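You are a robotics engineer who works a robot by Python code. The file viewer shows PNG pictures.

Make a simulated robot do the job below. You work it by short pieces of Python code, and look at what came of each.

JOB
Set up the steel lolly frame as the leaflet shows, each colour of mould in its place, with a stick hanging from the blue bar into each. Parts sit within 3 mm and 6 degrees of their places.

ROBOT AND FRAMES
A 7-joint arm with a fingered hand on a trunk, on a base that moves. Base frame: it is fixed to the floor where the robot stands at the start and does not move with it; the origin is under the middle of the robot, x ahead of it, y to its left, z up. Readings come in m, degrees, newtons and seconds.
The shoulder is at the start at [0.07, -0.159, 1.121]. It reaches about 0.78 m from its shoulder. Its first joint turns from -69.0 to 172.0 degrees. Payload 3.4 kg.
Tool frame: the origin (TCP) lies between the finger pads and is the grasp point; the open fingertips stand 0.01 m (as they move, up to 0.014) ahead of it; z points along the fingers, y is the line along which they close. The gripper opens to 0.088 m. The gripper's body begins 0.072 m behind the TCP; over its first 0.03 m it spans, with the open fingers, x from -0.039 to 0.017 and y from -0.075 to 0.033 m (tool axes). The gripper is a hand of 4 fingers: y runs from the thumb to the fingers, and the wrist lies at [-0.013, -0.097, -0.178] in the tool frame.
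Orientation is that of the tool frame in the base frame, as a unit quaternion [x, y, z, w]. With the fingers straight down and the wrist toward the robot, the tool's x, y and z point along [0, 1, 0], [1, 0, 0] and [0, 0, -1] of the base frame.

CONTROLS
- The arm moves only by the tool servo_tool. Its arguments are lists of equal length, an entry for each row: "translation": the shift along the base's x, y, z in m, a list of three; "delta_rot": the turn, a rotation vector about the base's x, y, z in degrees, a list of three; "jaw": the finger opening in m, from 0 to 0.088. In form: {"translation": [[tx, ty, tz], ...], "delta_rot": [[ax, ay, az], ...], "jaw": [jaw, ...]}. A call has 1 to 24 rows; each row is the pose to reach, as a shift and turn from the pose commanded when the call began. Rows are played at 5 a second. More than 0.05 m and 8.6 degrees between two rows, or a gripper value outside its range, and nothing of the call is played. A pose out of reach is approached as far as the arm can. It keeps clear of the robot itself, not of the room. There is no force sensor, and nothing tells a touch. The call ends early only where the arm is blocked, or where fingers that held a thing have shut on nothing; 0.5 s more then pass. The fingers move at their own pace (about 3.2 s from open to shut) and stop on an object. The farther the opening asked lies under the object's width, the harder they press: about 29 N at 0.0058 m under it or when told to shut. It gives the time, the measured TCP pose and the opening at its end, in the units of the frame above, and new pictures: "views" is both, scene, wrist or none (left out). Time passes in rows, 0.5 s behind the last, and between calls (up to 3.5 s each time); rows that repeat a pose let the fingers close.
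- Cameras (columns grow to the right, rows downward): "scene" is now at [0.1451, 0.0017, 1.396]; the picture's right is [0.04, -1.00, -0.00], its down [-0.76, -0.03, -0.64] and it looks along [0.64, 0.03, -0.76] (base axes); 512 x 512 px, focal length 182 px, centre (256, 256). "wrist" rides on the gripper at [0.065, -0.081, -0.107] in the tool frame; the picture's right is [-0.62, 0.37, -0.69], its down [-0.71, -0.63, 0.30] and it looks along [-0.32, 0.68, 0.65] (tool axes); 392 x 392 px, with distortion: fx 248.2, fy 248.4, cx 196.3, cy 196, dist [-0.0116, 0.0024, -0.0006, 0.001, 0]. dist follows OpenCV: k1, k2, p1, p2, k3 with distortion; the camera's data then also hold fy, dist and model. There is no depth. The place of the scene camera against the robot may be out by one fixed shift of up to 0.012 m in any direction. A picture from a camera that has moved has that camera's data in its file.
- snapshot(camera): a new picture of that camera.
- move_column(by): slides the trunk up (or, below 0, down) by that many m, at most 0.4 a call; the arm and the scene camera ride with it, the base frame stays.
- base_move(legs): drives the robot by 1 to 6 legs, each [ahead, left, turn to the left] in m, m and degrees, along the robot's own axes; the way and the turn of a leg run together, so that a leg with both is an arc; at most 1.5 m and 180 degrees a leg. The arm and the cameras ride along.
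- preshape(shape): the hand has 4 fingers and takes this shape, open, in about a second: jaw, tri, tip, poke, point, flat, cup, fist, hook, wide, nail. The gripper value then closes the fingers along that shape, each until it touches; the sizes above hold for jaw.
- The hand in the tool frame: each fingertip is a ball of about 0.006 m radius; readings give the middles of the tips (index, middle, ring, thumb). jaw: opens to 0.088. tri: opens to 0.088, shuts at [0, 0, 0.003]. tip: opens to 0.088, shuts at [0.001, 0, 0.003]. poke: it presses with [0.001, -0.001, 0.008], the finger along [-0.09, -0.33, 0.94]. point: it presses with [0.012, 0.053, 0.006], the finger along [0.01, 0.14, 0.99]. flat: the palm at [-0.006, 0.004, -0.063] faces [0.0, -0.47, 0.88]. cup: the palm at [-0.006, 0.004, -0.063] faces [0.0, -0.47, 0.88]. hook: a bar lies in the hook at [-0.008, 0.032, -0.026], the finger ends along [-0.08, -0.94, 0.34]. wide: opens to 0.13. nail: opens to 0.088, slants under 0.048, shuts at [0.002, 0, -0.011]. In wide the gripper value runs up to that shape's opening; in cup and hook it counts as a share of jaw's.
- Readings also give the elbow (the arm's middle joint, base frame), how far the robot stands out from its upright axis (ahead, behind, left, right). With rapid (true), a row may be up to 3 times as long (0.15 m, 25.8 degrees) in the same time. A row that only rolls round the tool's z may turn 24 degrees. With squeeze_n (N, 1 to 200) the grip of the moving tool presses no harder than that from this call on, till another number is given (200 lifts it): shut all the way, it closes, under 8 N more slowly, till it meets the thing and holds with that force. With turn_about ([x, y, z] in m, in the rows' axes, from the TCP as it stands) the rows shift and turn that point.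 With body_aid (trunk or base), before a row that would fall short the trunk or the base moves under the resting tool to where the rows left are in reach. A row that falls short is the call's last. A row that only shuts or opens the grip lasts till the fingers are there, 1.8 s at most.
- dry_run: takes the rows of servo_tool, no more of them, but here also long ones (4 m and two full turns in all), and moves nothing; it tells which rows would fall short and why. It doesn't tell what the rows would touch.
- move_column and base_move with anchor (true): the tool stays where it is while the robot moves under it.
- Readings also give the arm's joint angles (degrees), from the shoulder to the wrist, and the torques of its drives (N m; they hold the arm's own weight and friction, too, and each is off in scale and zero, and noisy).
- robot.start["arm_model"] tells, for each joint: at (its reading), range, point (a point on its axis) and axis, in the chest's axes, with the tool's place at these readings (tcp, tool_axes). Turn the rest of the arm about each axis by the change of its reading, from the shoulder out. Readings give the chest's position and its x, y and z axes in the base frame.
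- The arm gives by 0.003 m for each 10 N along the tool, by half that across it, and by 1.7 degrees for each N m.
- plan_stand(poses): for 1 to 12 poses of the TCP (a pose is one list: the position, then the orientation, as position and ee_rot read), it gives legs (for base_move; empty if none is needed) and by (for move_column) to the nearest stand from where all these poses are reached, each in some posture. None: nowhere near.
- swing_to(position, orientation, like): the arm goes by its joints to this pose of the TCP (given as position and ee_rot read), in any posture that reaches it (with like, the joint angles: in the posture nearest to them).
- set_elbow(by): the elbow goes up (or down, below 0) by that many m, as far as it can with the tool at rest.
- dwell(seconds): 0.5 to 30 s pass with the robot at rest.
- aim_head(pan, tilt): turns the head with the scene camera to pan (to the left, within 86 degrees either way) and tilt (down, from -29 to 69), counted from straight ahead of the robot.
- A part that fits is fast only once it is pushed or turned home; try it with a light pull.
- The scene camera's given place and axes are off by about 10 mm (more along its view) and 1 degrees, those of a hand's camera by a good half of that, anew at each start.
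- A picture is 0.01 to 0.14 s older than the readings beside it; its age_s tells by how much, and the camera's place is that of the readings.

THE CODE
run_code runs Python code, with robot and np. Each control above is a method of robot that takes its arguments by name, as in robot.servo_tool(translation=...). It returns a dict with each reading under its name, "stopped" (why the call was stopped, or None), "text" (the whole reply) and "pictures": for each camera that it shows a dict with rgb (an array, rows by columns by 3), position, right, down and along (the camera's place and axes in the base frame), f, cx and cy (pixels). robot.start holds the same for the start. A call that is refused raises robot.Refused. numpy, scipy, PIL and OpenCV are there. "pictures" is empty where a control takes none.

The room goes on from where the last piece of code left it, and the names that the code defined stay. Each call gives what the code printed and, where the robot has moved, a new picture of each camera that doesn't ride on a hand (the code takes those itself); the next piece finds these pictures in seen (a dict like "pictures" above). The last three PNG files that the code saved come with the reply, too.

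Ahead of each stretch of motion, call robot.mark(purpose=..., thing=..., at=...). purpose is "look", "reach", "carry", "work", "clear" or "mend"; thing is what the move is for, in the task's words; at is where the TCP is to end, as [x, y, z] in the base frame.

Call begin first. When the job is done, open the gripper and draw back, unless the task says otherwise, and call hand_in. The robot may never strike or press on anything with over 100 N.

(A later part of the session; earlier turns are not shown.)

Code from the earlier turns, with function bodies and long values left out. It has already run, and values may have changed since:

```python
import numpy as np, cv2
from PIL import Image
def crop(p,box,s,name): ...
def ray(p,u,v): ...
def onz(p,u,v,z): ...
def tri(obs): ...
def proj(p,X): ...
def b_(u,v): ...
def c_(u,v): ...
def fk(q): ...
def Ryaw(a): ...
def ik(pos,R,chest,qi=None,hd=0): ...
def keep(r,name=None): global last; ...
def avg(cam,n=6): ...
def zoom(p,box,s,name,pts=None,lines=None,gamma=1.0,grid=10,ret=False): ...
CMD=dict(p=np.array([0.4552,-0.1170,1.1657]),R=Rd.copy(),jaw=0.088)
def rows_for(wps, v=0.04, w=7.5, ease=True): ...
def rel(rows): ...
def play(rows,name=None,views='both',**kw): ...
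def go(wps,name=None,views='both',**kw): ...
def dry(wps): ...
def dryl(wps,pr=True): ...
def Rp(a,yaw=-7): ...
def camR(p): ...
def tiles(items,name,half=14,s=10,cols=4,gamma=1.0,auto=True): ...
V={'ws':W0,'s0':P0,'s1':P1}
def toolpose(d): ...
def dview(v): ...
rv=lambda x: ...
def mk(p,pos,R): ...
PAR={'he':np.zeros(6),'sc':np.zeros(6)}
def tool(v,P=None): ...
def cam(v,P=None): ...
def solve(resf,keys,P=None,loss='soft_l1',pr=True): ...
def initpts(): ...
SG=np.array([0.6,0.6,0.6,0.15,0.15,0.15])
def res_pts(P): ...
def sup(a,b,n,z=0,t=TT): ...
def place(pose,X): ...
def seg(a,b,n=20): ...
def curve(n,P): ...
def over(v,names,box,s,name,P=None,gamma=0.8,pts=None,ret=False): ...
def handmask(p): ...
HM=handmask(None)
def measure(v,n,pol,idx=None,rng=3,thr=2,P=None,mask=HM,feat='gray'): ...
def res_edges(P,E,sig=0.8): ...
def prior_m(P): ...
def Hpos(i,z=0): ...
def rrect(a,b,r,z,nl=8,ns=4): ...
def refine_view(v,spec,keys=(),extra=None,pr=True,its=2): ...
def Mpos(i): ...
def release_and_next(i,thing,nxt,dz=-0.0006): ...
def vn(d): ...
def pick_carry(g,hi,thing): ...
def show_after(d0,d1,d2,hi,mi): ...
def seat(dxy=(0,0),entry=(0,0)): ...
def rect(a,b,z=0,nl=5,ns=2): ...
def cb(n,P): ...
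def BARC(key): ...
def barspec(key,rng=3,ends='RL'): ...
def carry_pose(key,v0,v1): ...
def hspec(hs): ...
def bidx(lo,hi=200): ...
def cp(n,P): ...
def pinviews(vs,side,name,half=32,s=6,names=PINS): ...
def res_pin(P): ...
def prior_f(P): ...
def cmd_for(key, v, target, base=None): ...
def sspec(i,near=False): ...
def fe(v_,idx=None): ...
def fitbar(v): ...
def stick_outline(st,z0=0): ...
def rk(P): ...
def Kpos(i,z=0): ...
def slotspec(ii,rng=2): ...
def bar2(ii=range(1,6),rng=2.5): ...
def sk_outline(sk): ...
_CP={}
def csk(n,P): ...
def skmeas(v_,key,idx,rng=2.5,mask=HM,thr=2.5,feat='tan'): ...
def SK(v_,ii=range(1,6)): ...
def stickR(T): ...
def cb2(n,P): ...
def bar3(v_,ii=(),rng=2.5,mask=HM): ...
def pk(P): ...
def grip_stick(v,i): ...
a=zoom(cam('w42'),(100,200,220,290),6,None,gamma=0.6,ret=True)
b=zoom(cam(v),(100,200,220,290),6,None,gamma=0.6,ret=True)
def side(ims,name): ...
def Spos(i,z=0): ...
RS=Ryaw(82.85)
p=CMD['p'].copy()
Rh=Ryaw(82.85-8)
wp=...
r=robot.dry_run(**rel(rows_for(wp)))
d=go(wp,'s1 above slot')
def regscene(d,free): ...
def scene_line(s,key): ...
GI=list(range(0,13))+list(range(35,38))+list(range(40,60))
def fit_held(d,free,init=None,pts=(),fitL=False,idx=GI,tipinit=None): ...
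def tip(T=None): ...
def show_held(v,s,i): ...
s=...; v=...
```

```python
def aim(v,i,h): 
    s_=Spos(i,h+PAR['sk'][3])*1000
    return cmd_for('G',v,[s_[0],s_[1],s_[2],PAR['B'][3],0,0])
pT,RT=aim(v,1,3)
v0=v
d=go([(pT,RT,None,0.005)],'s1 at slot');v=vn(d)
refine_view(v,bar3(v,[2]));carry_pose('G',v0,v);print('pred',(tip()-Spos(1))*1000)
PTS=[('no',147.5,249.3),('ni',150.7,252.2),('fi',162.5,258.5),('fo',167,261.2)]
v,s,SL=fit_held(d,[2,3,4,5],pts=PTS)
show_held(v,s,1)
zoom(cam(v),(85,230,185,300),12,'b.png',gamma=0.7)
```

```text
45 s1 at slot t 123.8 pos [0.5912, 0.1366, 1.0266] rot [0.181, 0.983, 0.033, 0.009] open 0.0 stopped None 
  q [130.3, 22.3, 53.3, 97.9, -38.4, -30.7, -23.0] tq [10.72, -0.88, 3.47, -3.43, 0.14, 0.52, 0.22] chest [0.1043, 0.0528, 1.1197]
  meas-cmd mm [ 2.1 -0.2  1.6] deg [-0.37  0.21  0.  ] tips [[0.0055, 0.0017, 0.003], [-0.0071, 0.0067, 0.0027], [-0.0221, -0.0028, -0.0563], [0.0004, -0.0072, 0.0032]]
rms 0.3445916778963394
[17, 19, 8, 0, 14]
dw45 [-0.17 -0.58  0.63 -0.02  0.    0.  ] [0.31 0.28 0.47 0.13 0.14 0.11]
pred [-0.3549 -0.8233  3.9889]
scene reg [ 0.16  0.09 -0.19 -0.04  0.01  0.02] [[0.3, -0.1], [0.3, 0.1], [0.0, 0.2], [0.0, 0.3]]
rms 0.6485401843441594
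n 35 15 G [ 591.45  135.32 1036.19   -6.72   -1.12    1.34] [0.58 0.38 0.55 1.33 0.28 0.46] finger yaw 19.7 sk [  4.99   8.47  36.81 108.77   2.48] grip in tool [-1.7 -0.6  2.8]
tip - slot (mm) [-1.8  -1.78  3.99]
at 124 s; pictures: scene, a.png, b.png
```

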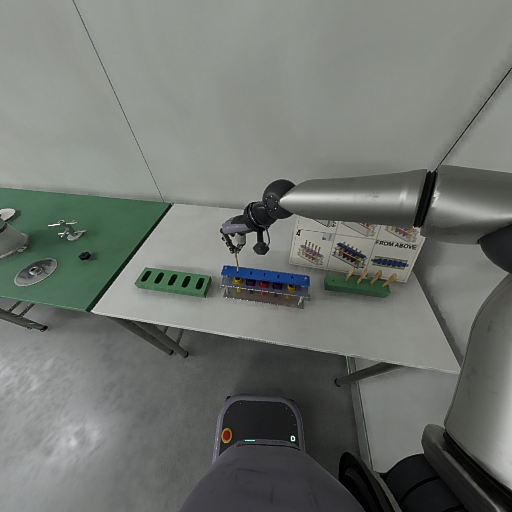

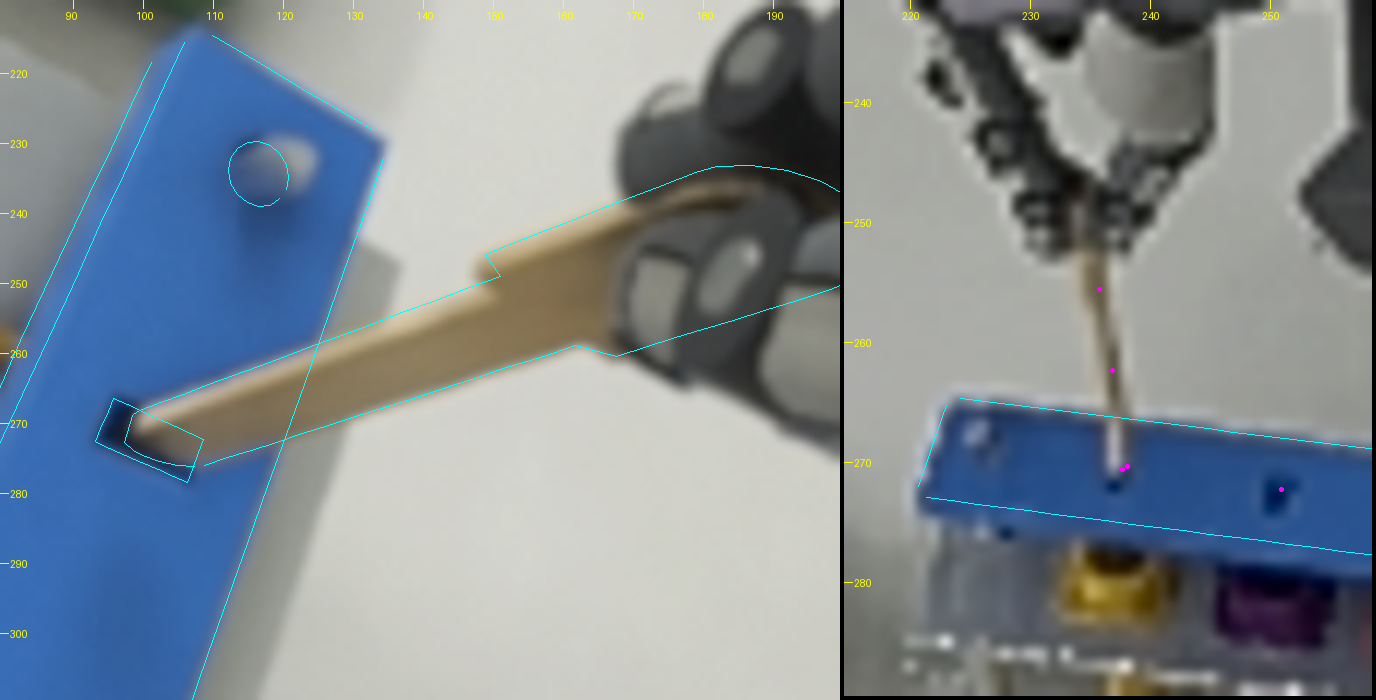

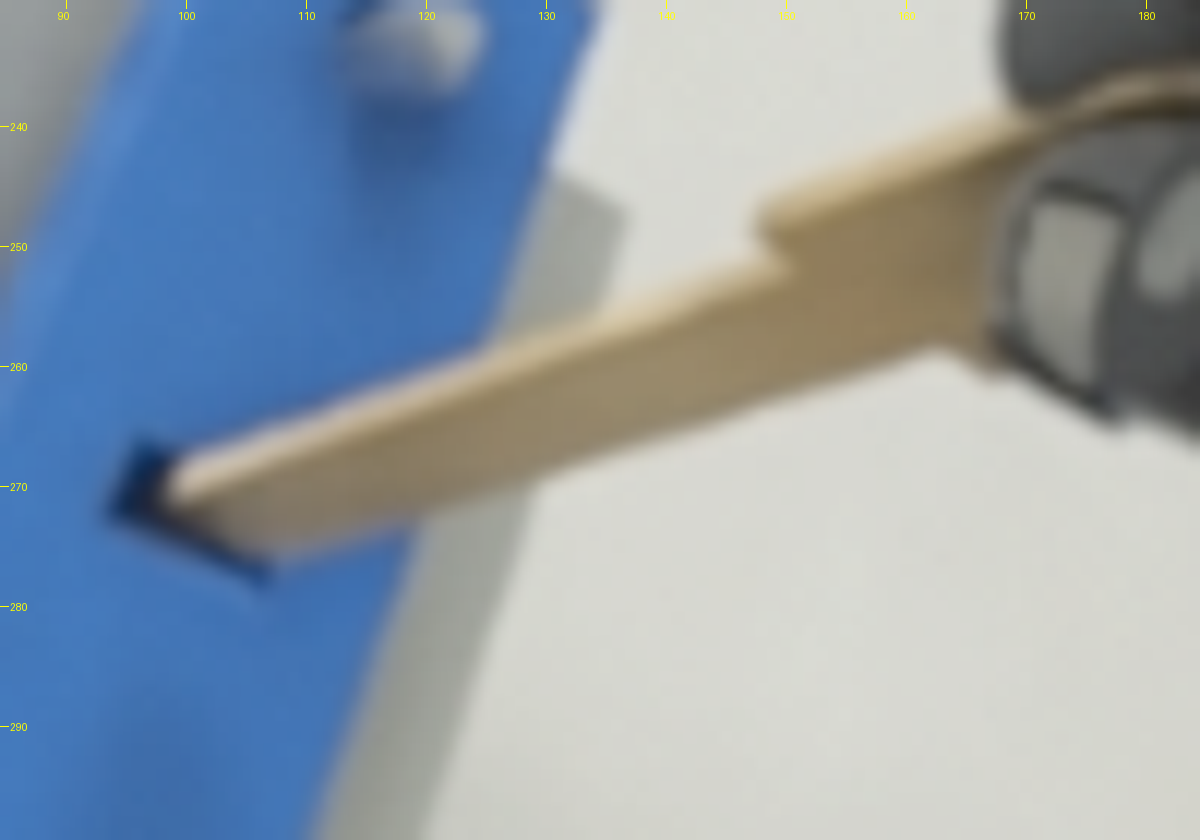

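```python
v0=v
d=go([(CMD['p']+[0.0002,0.0004,-0.002],None,None,0.003),(CMD['p']+[0.0002,0.0004,-0.018],None,None,0.004)],'s1 in slot');v=vn(d)
side([zoom(cam(v0),(85,215,205,300),6,None,gamma=0.7,ret=True),zoom(cam(v),(85,215,205,300),6,None,gamma=0.7,ret=True)],'a.png')
zoom(d['scene'],(205,225,285,300),10,'b.png',gamma=0.7)
```

```text
46 s1 in slot t 125.9 pos [0.5903, 0.1368, 1.0069] rot [0.18, 0.983, 0.033, 0.01] open 0.0 stopped None 
  q [128.9, 21.8, 52.0, 98.7, -39.2, -28.1, -23.2] tq [10.32, 0.02, 3.48, -3.39, 0.12, 0.48, 0.12] chest [0.1043, 0.0528, 1.1197]
  meas-cmd mm [ 1.  -0.4 -0.1] deg [-0.39  0.09  0.11] tips [[0.0065, 0.0022, 0.0026], [-0.0071, 0.0067, 0.0027], [-0.0221, -0.0028, -0.0563], [0.0005, -0.0073, 0.0016]]
at 126 s; pictures: scene, a.png, b.png
```

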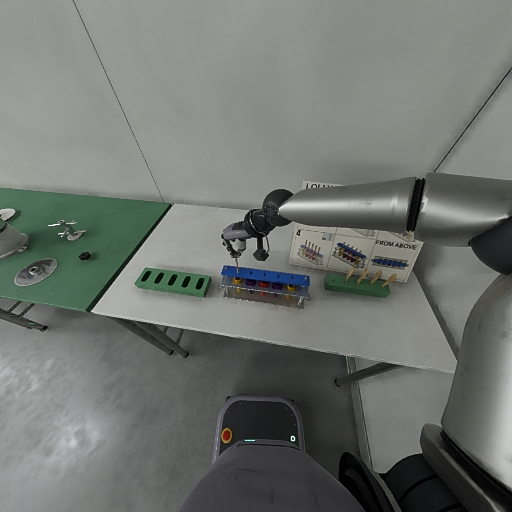

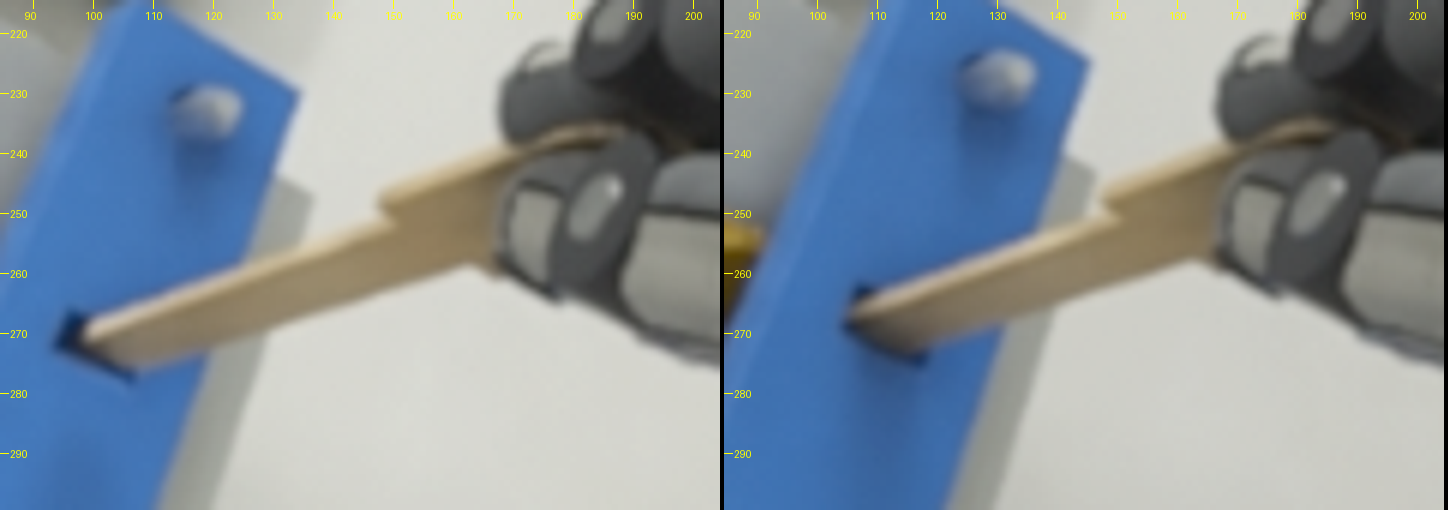

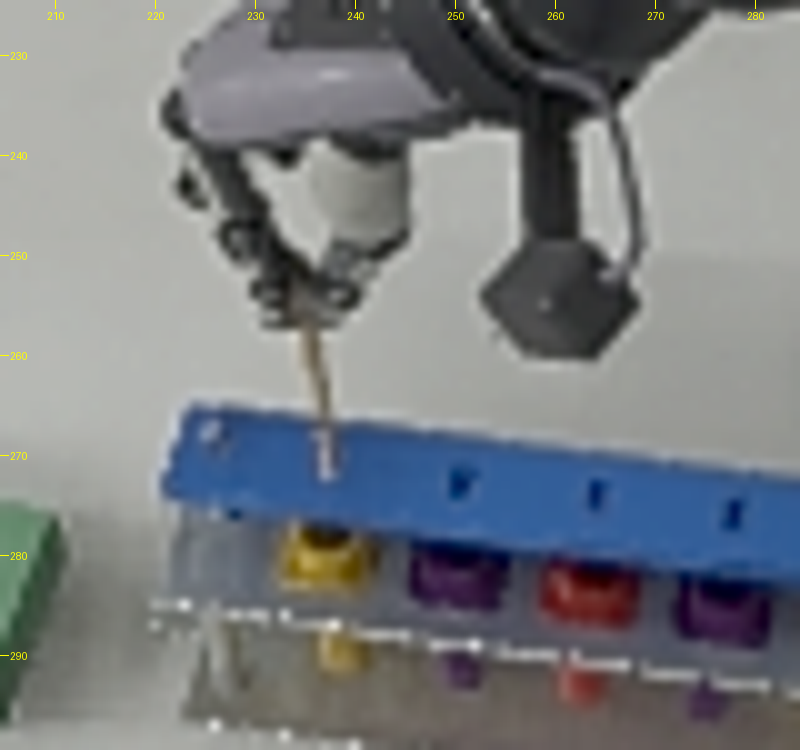

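```python
v0=v;p=CMD['p'].copy()
d=go([([p[0],p[1],0.958],None,None,0.012),([p[0],p[1],0.9505],None,None,0.004)],'s1 down');v=vn(d)
side([zoom(cam(v0),(85,200,205,300),6,None,gamma=0.7,ret=True),zoom(cam(v),(100,190,220,290),6,None,gamma=0.7,ret=True)],'a.png')
zoom(d['scene'],(205,225,285,300),10,'b.png',gamma=0.7)
```

```text
47 s1 down t 127.9 pos [0.5902, 0.1361, 0.9516] rot [0.18, 0.983, 0.033, 0.01] open 0.0 stopped None 
  q [124.1, 19.8, 47.9, 100.0, -41.6, -20.3, -24.0] tq [10.21, -0.94, 3.43, -3.49, 0.14, 0.52, 0.16] chest [0.1045, 0.0528, 1.1197]
  meas-cmd mm [ 0.9 -1.1  1.1] deg [-0.39  0.09  0.11] tips [[0.0069, 0.0019, 0.0035], [-0.0071, 0.0067, 0.0027], [-0.0221, -0.0028, -0.0563], [0.0002, -0.0066, 0.0011]]
at 128 s; pictures: scene, a.png, b.png
```

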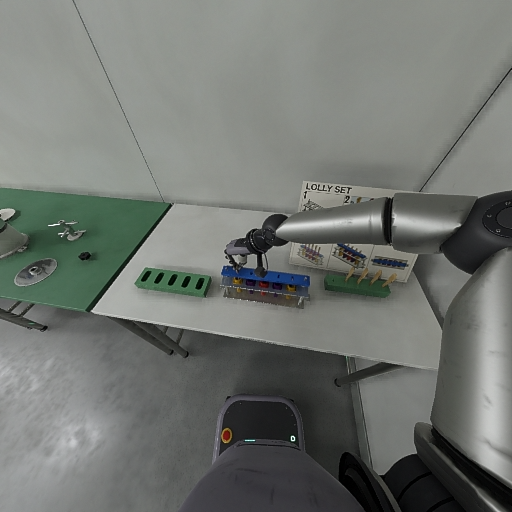

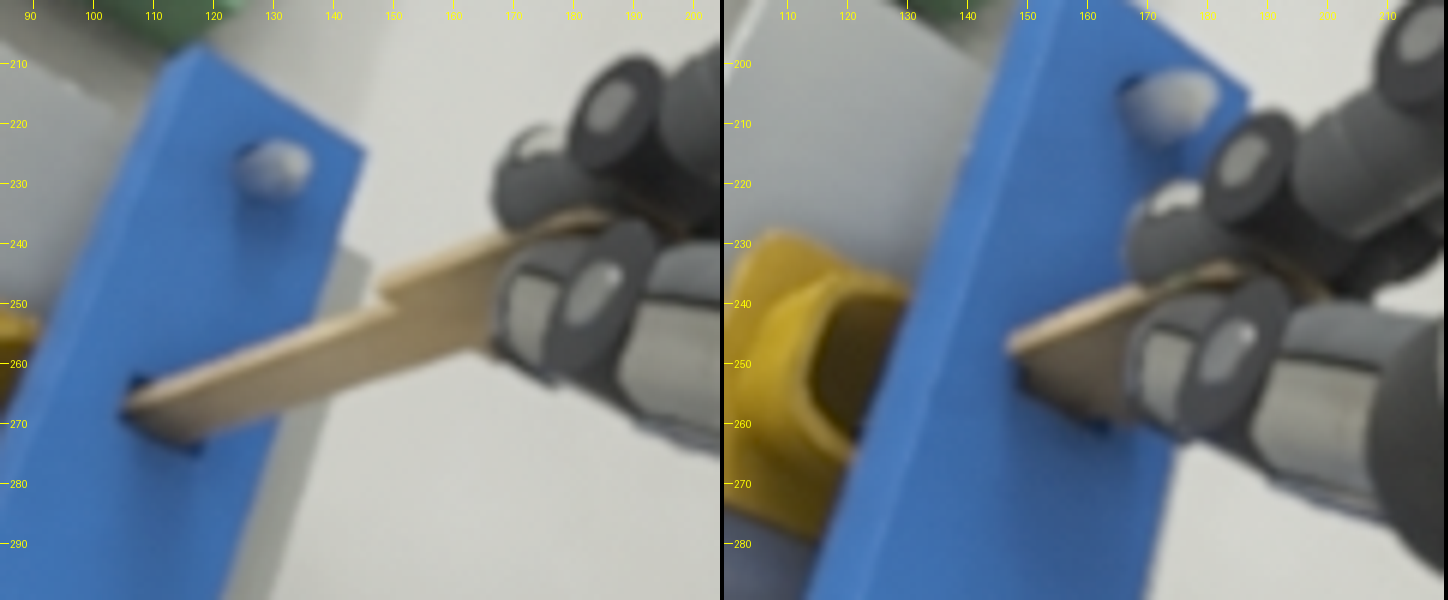

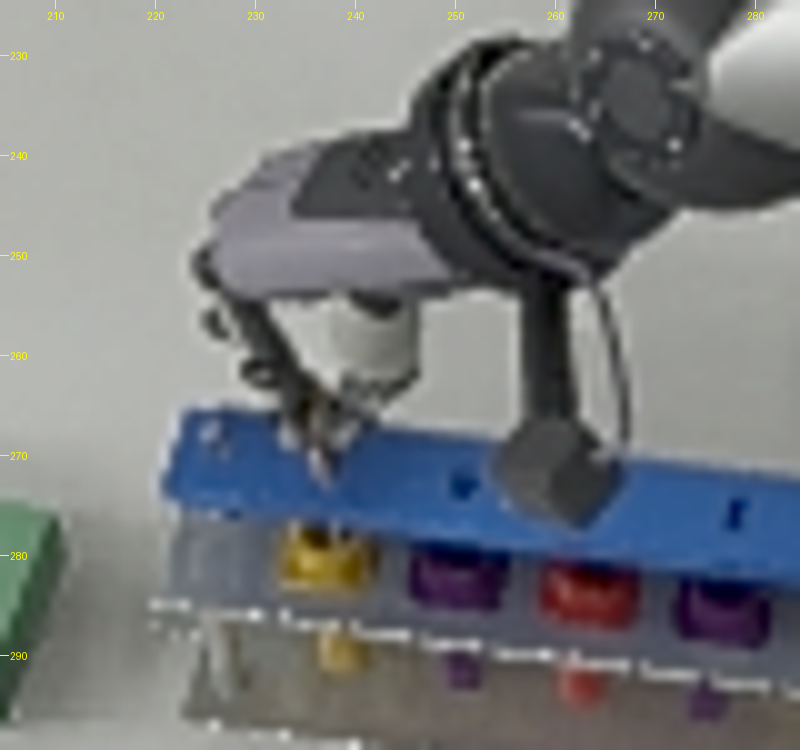

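```python
PAR['sk'][2:4]=[37,108.5]
def release_stick(hi,nxt):
    p=CMD['p']+[0,0,-0.0005];R=CMD['R']
    robot.mark(purpose='clear',thing='stick',at=list(p+[0,0,0.03]))
    d1=play([(p,R,0.0),(p,R,0.018),(p+[0,0,0.01],R,0.018),(p+[0,0,0.03],R,0.018)],'stick released');v=vn(d1)
    refine_view(v,bar3(v,[hi+1] if hi<5 else []),pr=False)
    PAR['U%d'%hi]=np.r_[Spos(hi,37)*1000,PAR['B'][3],0,0]
    a=over(v,BARC('B')+[('sk','U%d'%hi,v)],(100,190,220,300),6,None,ret=True)
    side([a,zoom(cam(v),(100,190,220,300),6,None,gamma=0.7,ret=True)],'a.png')
    if nxt is None: return d1,None
    T=PAR['T%d'%nxt];Rg=rv([0.5,T[5],0])@Ryaw(82.3-8);pre=T[:3]/1000-Rg@[0,-0.0007,0.019]-[0.0005,0,0]
    robot.mark(purpose='reach',thing='stick',at=list(T[:3]/1000-[0,0,0.009]))
    wp=[(p+[-0.002,-0.02,0.036],R,0.018,0.04),(pre+[0.002,0.03,0.022],Rg,0.018,0.047),(pre,Rg,0.018,0.02)]
    r=robot.dry_run(**rel(rows_for(wp)));assert r['text'].startswith('every'),r['text']
    d2=go(wp,'pre s%d'%nxt);print('elbow',last['elbow'],last['stands out'])
    fit_standing(d2,nxt)
    return d1,d2
def fit_standing(d2,nxt):
    v=vn(d2);ks=['T%d'%i for i in range(nxt,min(nxt+2,6))];T0={k:PAR[k].copy() for k in ks};PAR['d'+v]=np.zeros(6)
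    for it in range(3):
        E=[skmeas(v,k,list(range(7,17))+list(range(24,46)) if k==ks[0] else range(7,46),rng=4 if it==0 else 2,mask=None) for k in ks]
        sd=solve(lambda P:np.r_[res_edges(P,E,1.0),P['d'+v]/SG,np.concatenate([(P[k]-T0[k])/[0.5,1.0,0.2,1.5,0.8,0.4] for k in ks])],ks+['d'+v],pr=it==2)
    for k in sd: print(k,PAR[k].round(2),sd[k].round(2))
    p_,R_=tool(v);print('stick top in tool',R_.T@(PAR[ks[0]][:3]/1000-p_)*1000)
    over(v,[('sk',k,v) for k in ks],(50,190,220,340),6,'b.png')
d1,d2=release_stick(1,2)
```

```text
48 stick released t 130.2 pos [0.5897, 0.1349, 0.9812] rot [0.181, 0.983, 0.033, 0.01] open 0.017 stopped None 
  q [126.0, 21.6, 50.9, 99.7, -42.6, -24.8, -22.1] tq [10.89, -0.01, 3.8, -3.68, 0.1, 0.36, 0.22] chest [0.1046, 0.052, 1.1201]
  meas-cmd mm [ 0.4 -2.3  1.2] deg [-0.39  0.1  -0.  ] tips [[0.0068, 0.015, 0.0034], [-0.0072, 0.0145, 0.0041], [-0.0214, -0.0059, -0.0463], [-0.0005, -0.0157, 0.0025]]
49 pre s2 t 132.9 pos [0.6101, -0.2235, 0.9506] rot [0.137, 0.99, 0.003, -0.019] open 0.0169 stopped None 
  q [119.1, 61.8, 49.0, 77.9, -36.7, -67.5, -75.0] tq [9.02, -4.71, 3.96, -2.56, 0.34, 0.05, 0.1] chest [0.1049, 0.051, 1.121]
  meas-cmd mm [-0.4  1.6  0.8] deg [ 0.14 -0.08 -0.06] tips [[0.0068, 0.015, 0.0034], [-0.0072, 0.0145, 0.0041], [-0.0214, -0.0059, -0.0463], [-0.0005, -0.0157, 0.0025]]
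elbow [0.315, -0.3436, 1.1758] [0.554, 0.241, 0.263, 0.466]
rms 0.28354572144660256
T2 [ 610.13 -224.96  930.86   -7.64    0.53    2.19] [0.41 0.55 0.2  1.27 0.48 0.38]
T3 [ 605.16 -265.07  930.86   -7.78    0.39    2.25] [0.41 0.49 0.2  0.82 0.31 0.4 ]
dw49 [-0.29 -0.04 -0.26 -0.01  0.   -0.02] [0.43 0.48 0.55 0.15 0.15 0.15]
stick top in tool [-0.8443 -0.7443 19.0353]
at 133 s; pictures: scene, a.png, b.png
```

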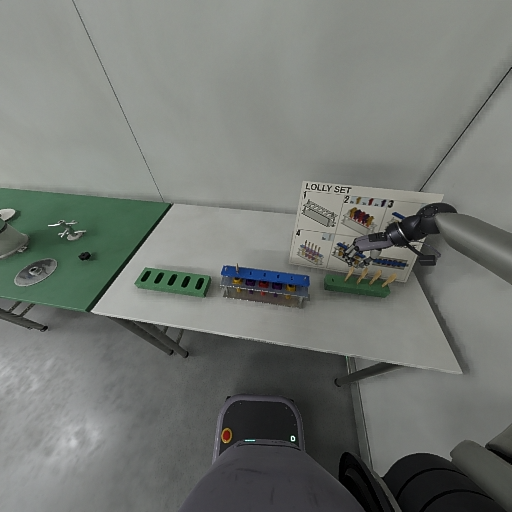

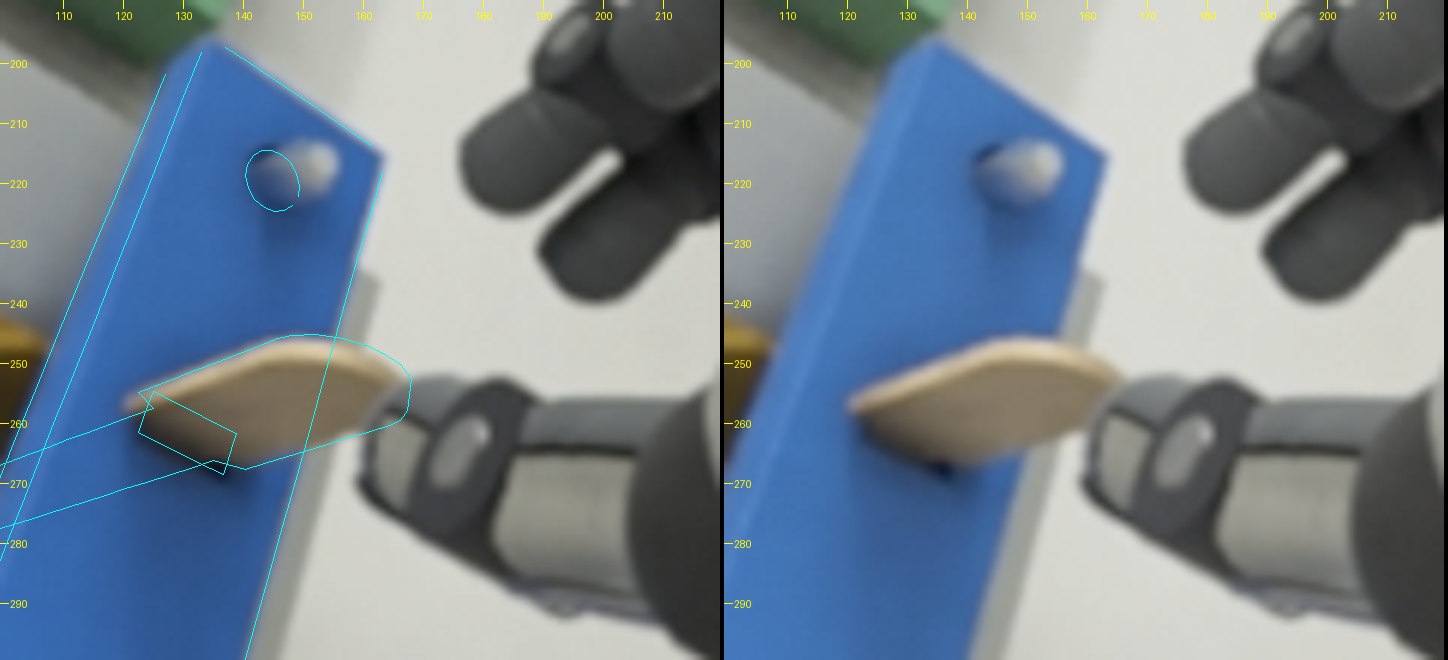

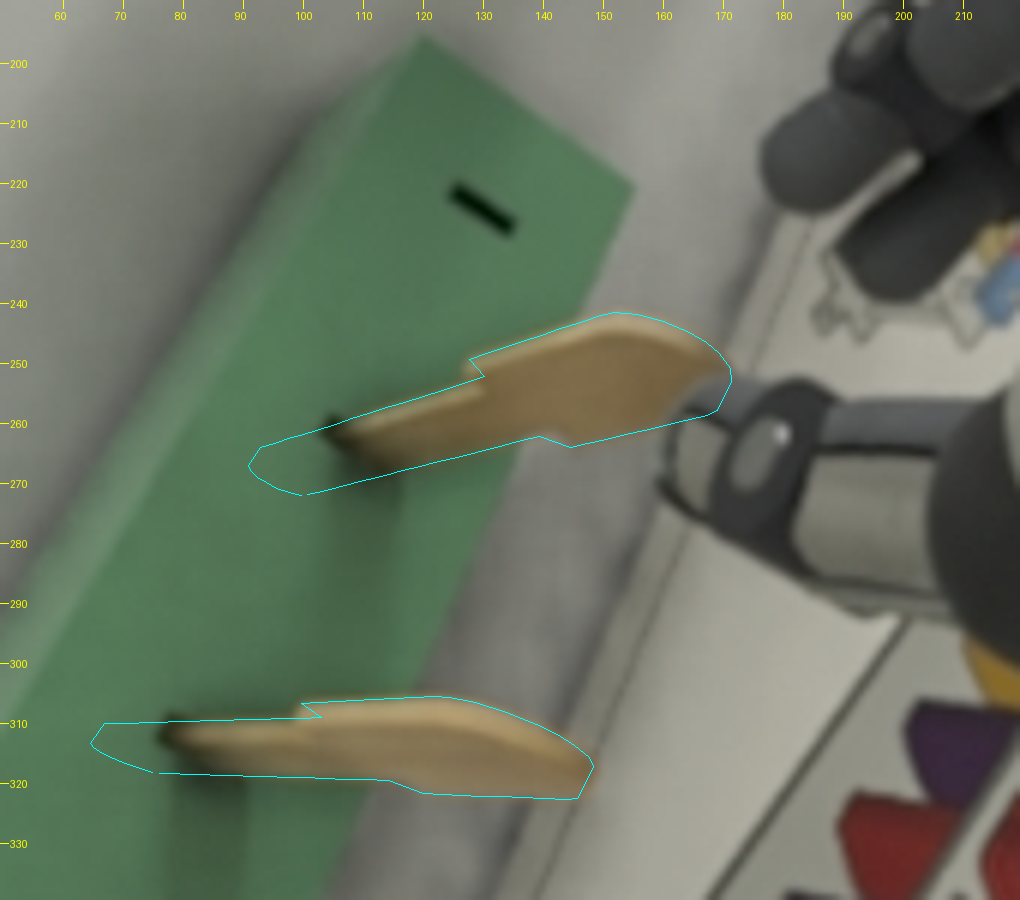

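```python
def grip_stick(v,i):
    p_,R_=tool(v);e=R_.T@(PAR['T%d'%i][:3]/1000-p_)-[0,-0.0012,0]
    g=CMD['p']+R_@(e-[0,0,-0.009]);R=CMD['R'];mid=CMD['p']+R_@np.r_[e[:2],0.008]
    robot.mark(purpose='reach',thing='stick',at=list(g))
    d=play(rows_for([(mid,R,0.018,0.012),(g,R,0.018,0.01)])+[(g,R,0.018),(g,R,0.0)],'grip s%d'%i,squeeze_n=8)
    side([zoom(cam('w42'),(100,200,220,290),6,None,gamma=0.6,ret=True),zoom(d['wrist'],(100,200,220,290),6,None,gamma=0.6,ret=True)],'a.png')
    return d
d=grip_stick(vn(d2),2)
```

```text
50 grip s2 t 135.4 pos [0.6118, -0.2243, 0.9224] rot [0.137, 0.99, 0.002, -0.019] open 0.0001 stopped None 
  q [115.8, 61.6, 48.4, 77.9, -36.0, -64.5, -77.5] tq [9.18, -4.9, 4.13, -2.33, 0.34, 0.09, 0.17] chest [0.1049, 0.051, 1.121]
  meas-cmd mm [1.4 0.4 0.6] deg [ 0.02 -0.06 -0.06] tips [[0.0075, 0.0031, 0.0036], [-0.0068, 0.0051, 0.0026], [-0.0211, -0.0061, -0.048], [0.0003, -0.0062, 0.0029]]
at 135 s; pictures: scene, a.png
```

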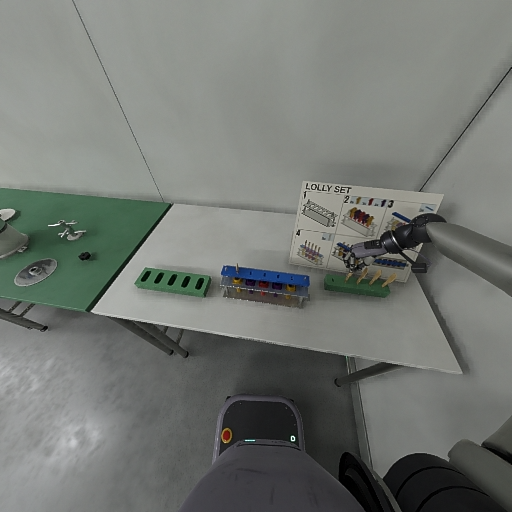

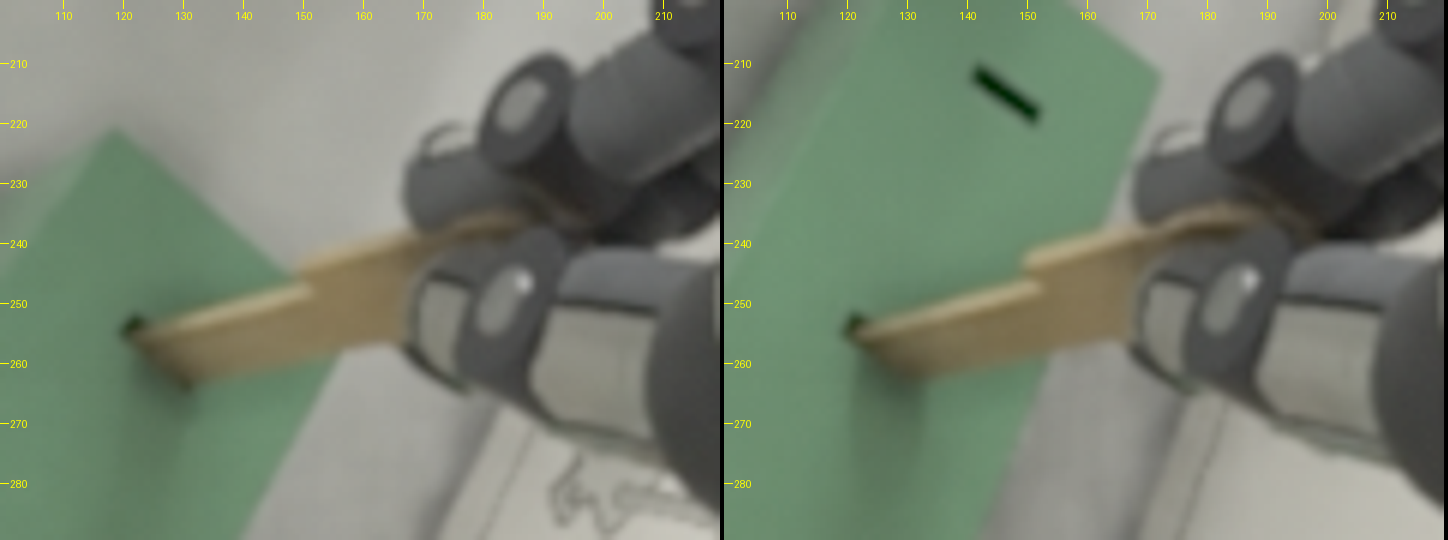

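```python
_skm=skmeas
def skmeas(v_,key,idx,rng=2.5,mask=HM,thr=2.5,feat='tan'):
    if key!='G' and key[0]!='U': return _skm(v_,key,idx,rng,mask,thr,feat)
    c=cam(v_);a=c['rgb'].astype(float);uv=proj(c,curve(('sk',key,v_),PAR));t=np.gradient(uv,axis=0);t/=np.linalg.norm(t,axis=1)[:,None];nr=np.stack([-t[:,1],t[:,0]],1)
    o=np.clip((uv+3.5*nr).round().astype(int),0,391);col=a[o[:,1],o[:,0]];blue=col[:,2]-col[:,0]>12
    e1=_skm(v_,key,[i for i in idx if blue[i]],rng,mask,thr,'r');e2=_skm(v_,key,[i for i in idx if not blue[i]],rng,mask,thr,'tan')
    return (e1[0],e1[1],np.r_[e1[2],e2[2]])
def find_tip(c):
    a=c['rgb'].astype(float);m=((a[...,0]-a[...,2]>12)&(a[...,2]>0.42*a[...,0])&(a[...,0]>a[...,1])&(a[...,1]>a[...,2])).astype(np.uint8);m[:,160:]=0;m[:235]=0;m[295:]=0;m[:,:88]=0
    n,lab,st,_=cv2.connectedComponentsWithStats(m);k=1+np.argmax(st[1:,4]);W,U=np.nonzero(lab==k);sel=U<U.min()+7
    return [U.min()+1.0,W[sel].mean()+1.5]
def carry_stick(hi):
    p=CMD['p'].copy();s=Spos(hi);Rh=rv([2,-0.7,0])@Ryaw(82.9-11)
    robot.mark(purpose='carry',thing='stick',at=list(Spos(hi,28)))
    y2=max(p[1]+0.06,-0.125)
    wp=[(p+[0,0,0.04],None,None,0.012),([p[0]*0.6+0.4*s[0],(p[1]+y2)/2-0.005,1.015],Rh,None,0.04),([s[0],y2,1.05],Rh,None,0.045),(s+[-0.002,-0.025,0.126],Rh,None,0.045),(s+[0,0,0.112],Rh,None,0.02)]
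    r=robot.dry_run(**rel(rows_for(wp)));assert r['text'].startswith('every'),r['text']
    d=go(wp,'above slot %d'%hi);v=vn(d)
    return d
def barview(v,hi):
    # bar edges only where no stick stands in front of them
    sp=bar3(v,[k for k in (hi+1,) if k<=5]);sp=[x for x in sp if x[0][2] not in('L',)]
    refine_view(v,sp)
    return v
d=carry_stick(2);v=barview(vn(d),2);ti=find_tip(d['wrist']);print(ti)
v,s,SL=fit_held(d,[3,4,5],init=[0,0],tipinit=ti)
show_held(v,s,2)
zoom(cam(v),(85,230,185,300),12,'b.png',gamma=0.7)
```

```text
51 above slot 2 t 139.3 pos [0.5843, 0.0936, 1.0362] rot [0.157, 0.987, 0.018, 0.005] open 0.0001 stopped None 
  q [130.0, 30.3, 55.6, 99.7, -40.4, -38.6, -27.5] tq [9.84, -1.07, 3.77, -3.26, 0.17, 0.49, 0.16] chest [0.1041, 0.0508, 1.121]
  meas-cmd mm [-1.2  0.4  0.7] deg [-0.05 -0.19  0.02] tips [[0.007, 0.0042, 0.0031], [-0.0068, 0.0051, 0.0026], [-0.0204, -0.0038, -0.0552], [0.0001, -0.005, 0.0011]]
rms 0.35162926280233153
[22, 27, 0, 14]
dw51 [ 0.38 -0.44  0.37 -0.01 -0.06 -0.08] [0.33 0.29 0.55 0.13 0.14 0.1 ]
[np.float64(106.0), np.float64(265.40909090909093)]
scene reg [ 0.02  0.05 -0.21 -0.01 -0.01  0.08] [[0.2, -0.2], [0.1, 0.3], [0.0, 0.3]]
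rms 0.40799377876570037
n 36 14 G [ 584.58   91.73 1045.68  -16.11    0.85   -0.39] [0.74 0.5  0.69 2.35 0.35 0.53] finger yaw 3.7 sk [  4.99   8.47  37.   108.5    2.48] grip in tool [ 0.3 -1.3  2.7]
tip - slot (mm) [-0.18  0.11 13.7 ]
at 139 s; pictures: scene, a.png, b.png
```

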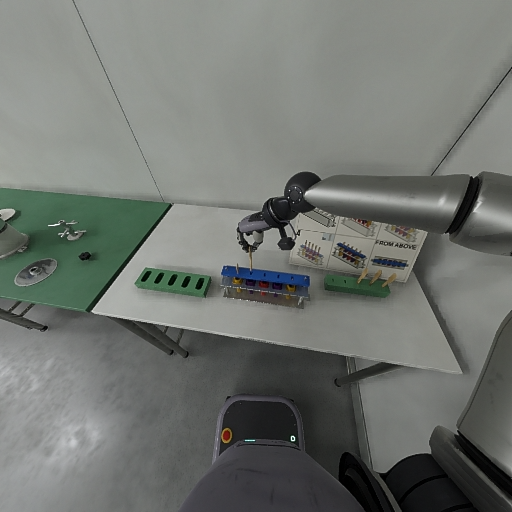

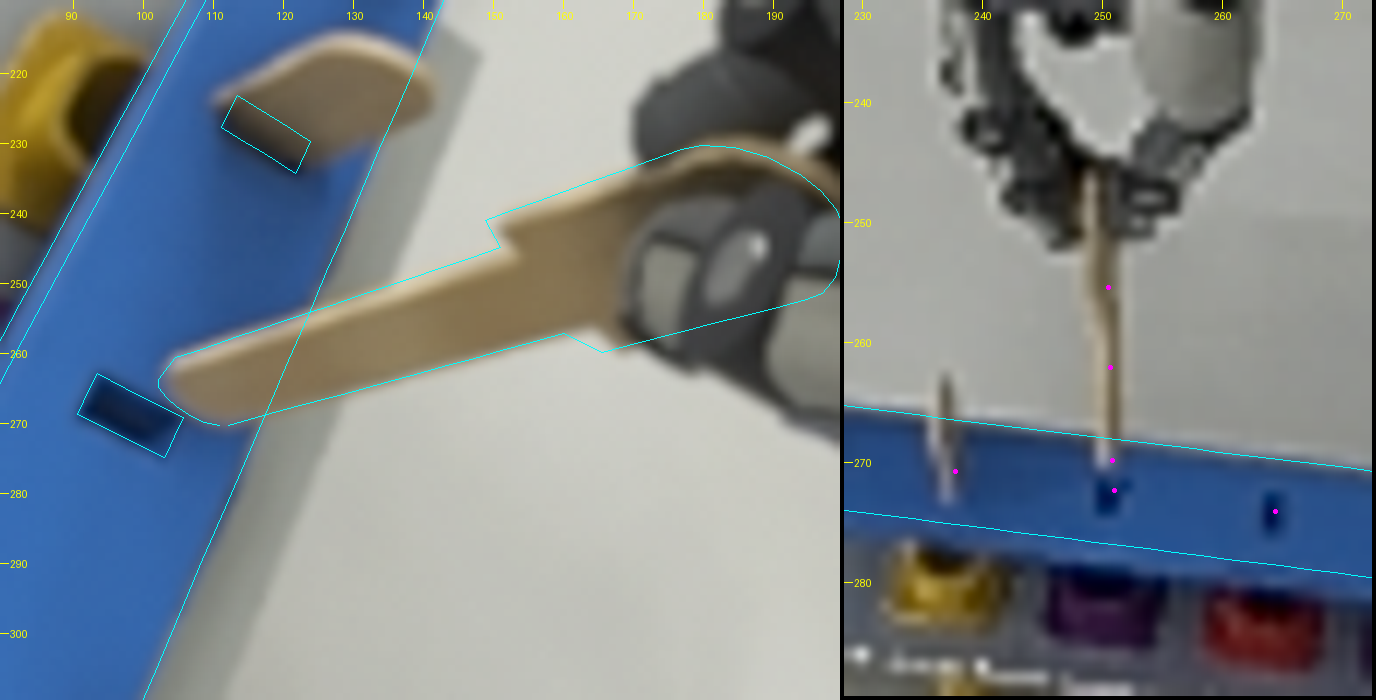

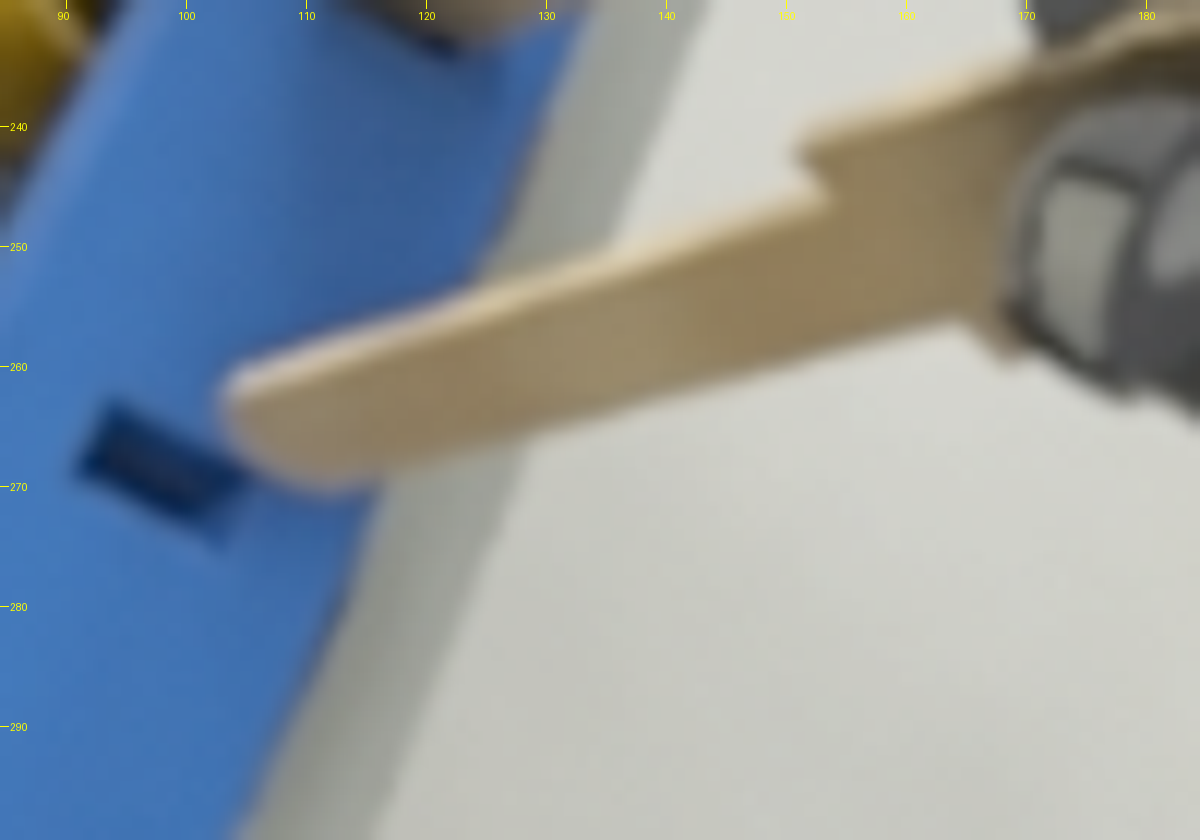

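```python
v,s,SL=fit_held(d,[3,4,5],pts=[('no',150.3,242.5),('ni',153.5,246.5),('fi',164.5,255.8),('fo',168.5,259.5)]);print((tip()-Spos(2))*1000)
def to_mouth(v0,hi):
    pT,RT=aim(v0,hi,2.5)
    d=go([(pT,RT,None,0.005)],'at slot %d'%hi);v=barview(vn(d),hi);carry_pose('G',v0,v);_CP.pop(v,None)
    s=regscene(d,list(range(hi+1,6)));show_held(v,s,hi);print(PAR['G'])
    return d,v
d,v=to_mouth(v,2)
```

```text
scene reg [ 0.02  0.05 -0.21 -0.01 -0.01  0.08] [[0.2, -0.2], [0.1, 0.3], [0.0, 0.3]]
rms 0.6720253122242652
n 36 14 G [ 586.35   92.87 1048.13  -16.93   -0.1     1.04] [0.64 0.47 0.77 1.48 0.27 0.37] finger yaw 3.7 sk [  4.99   8.47  37.   108.5    2.48] grip in tool [-0.9  0.1  0.4]
[-1.122  -0.5409 16.1491]
52 at slot 2 t 140.8 pos [0.5841, 0.0938, 1.0219] rot [0.073, 0.997, 0.021, 0.01] open 0.0001 stopped None 
  q [123.6, 31.5, 60.0, 96.7, -38.9, -43.2, -39.8] tq [10.09, -1.0, 3.96, -2.92, 0.18, 0.44, 0.11] chest [0.1043, 0.051, 1.121]
  meas-cmd mm [-0.8  0.3  0.1] deg [-0.04  0.04 -0.12] tips [[0.007, 0.0042, 0.0031], [-0.0068, 0.0051, 0.0026], [-0.0204, -0.0038, -0.0552], [0.0001, -0.005, 0.0011]]
rms 0.3257251457378643
[21, 26, 0, 14]
dw52 [ 0.25 -0.29  0.27  0.02 -0.04 -0.16] [0.3  0.27 0.52 0.14 0.14 0.1 ]
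scene reg [ 0.08  0.08 -0.07 -0.01 -0.01  0.08] [[0.4, -0.2], [0.1, 0.3], [0.0, 0.4]]
tip - slot (mm) [-0.08 -0.47  2.03]
[ 585.7796   92.6981 1034.0273   -7.2803    0.0306    0.1864]
at 141 s; pictures: scene, a.png
```

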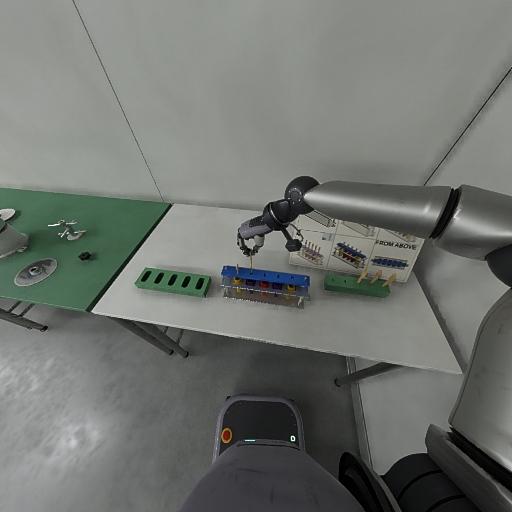

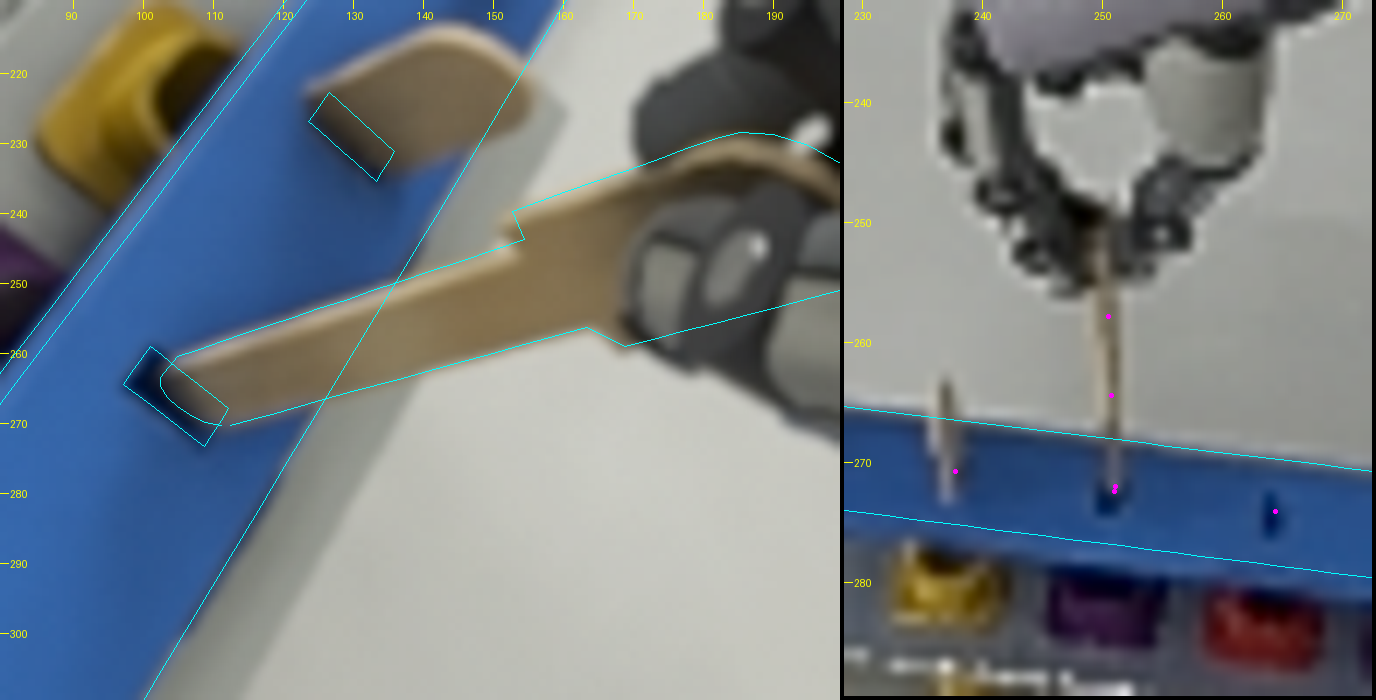

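```python
def stick_shift(va,vb):
    f=lambda v:(lambda a:np.clip(a[...,0]-a[...,2],0,None))(cam(v)['rgb'].astype(np.float32))
    m=cv2.matchTemplate(f(vb)[228:274,136:176],f(va)[236:266,144:168],cv2.TM_CCOEFF_NORMED);_,mx,_,loc=cv2.minMaxLoc(m);return np.array(loc)-8,mx
def insert(v0,hi,dxy):
    h=(tip()-Spos(hi))[2];p=CMD['p']+[dxy[0],dxy[1],0];zend=p[2]-h-(PAR['sk'][3]-PAR['sk'][2])/1000
    d=go([(p+[0,0,-0.002],None,None,0.003),(p+[0,0,-h-0.013],None,None,0.004)],'in slot');v1=vn(d)
    sh,mx=stick_shift(v0,v1);print('shift',sh,mx)
    ims=[zoom(cam(v1),(85,200,205,300),6,None,gamma=0.7,ret=True)]
    if abs(sh).max()<=2 and not d['r']['stopped']:
        d=go([([p[0],p[1],zend+0.007],None,None,0.012),([p[0],p[1],zend],None,None,0.004)],'stick down')
        ims.append(zoom(d['wrist'],(100,190,220,290),6,None,gamma=0.7,ret=True))
    side(ims,'a.png');zoom(d['scene'],(215,225,315,300),10,'b.png',gamma=0.7)
    return d
d=insert(v,2,(0,0.0003))
```

```text
53 in slot t 142.3 pos [0.5863, 0.0933, 1.0086] rot [0.073, 0.997, 0.02, 0.012] open 0.0001 stopped None 
  q [122.3, 31.2, 59.2, 97.1, -39.5, -41.4, -40.3] tq [10.22, -0.89, 3.89, -2.9, 0.2, 0.43, 0.21] chest [0.1042, 0.051, 1.121]
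  meas-cmd mm [ 1.4 -0.5  1.8] deg [-0.17 -0.18 -0.13] tips [[0.007, 0.0042, 0.0031], [-0.0068, 0.0051, 0.0026], [-0.0204, -0.0038, -0.0552], [0.0001, -0.005, 0.0011]]
shift [0 0] 0.9943692088127136
54 stick down t 144.4 pos [0.5873, 0.0933, 0.9505] rot [0.074, 0.997, 0.02, 0.009] open 0.0002 stopped None 
  q [116.1, 30.8, 56.9, 98.4, -43.7, -34.9, -41.3] tq [10.39, -1.75, 4.15, -2.84, 0.24, 0.4, 0.09] chest [0.1043, 0.051, 1.1208]
  meas-cmd mm [ 2.4 -0.5  2.2] deg [-0.15  0.17 -0.23] tips [[0.007, 0.0042, 0.0031], [-0.0068, 0.0051, 0.0026], [-0.0204, -0.0038, -0.0552], [-0.0005, -0.0048, 0.0022]]
at 144 s; pictures: scene, a.png, b.png
```

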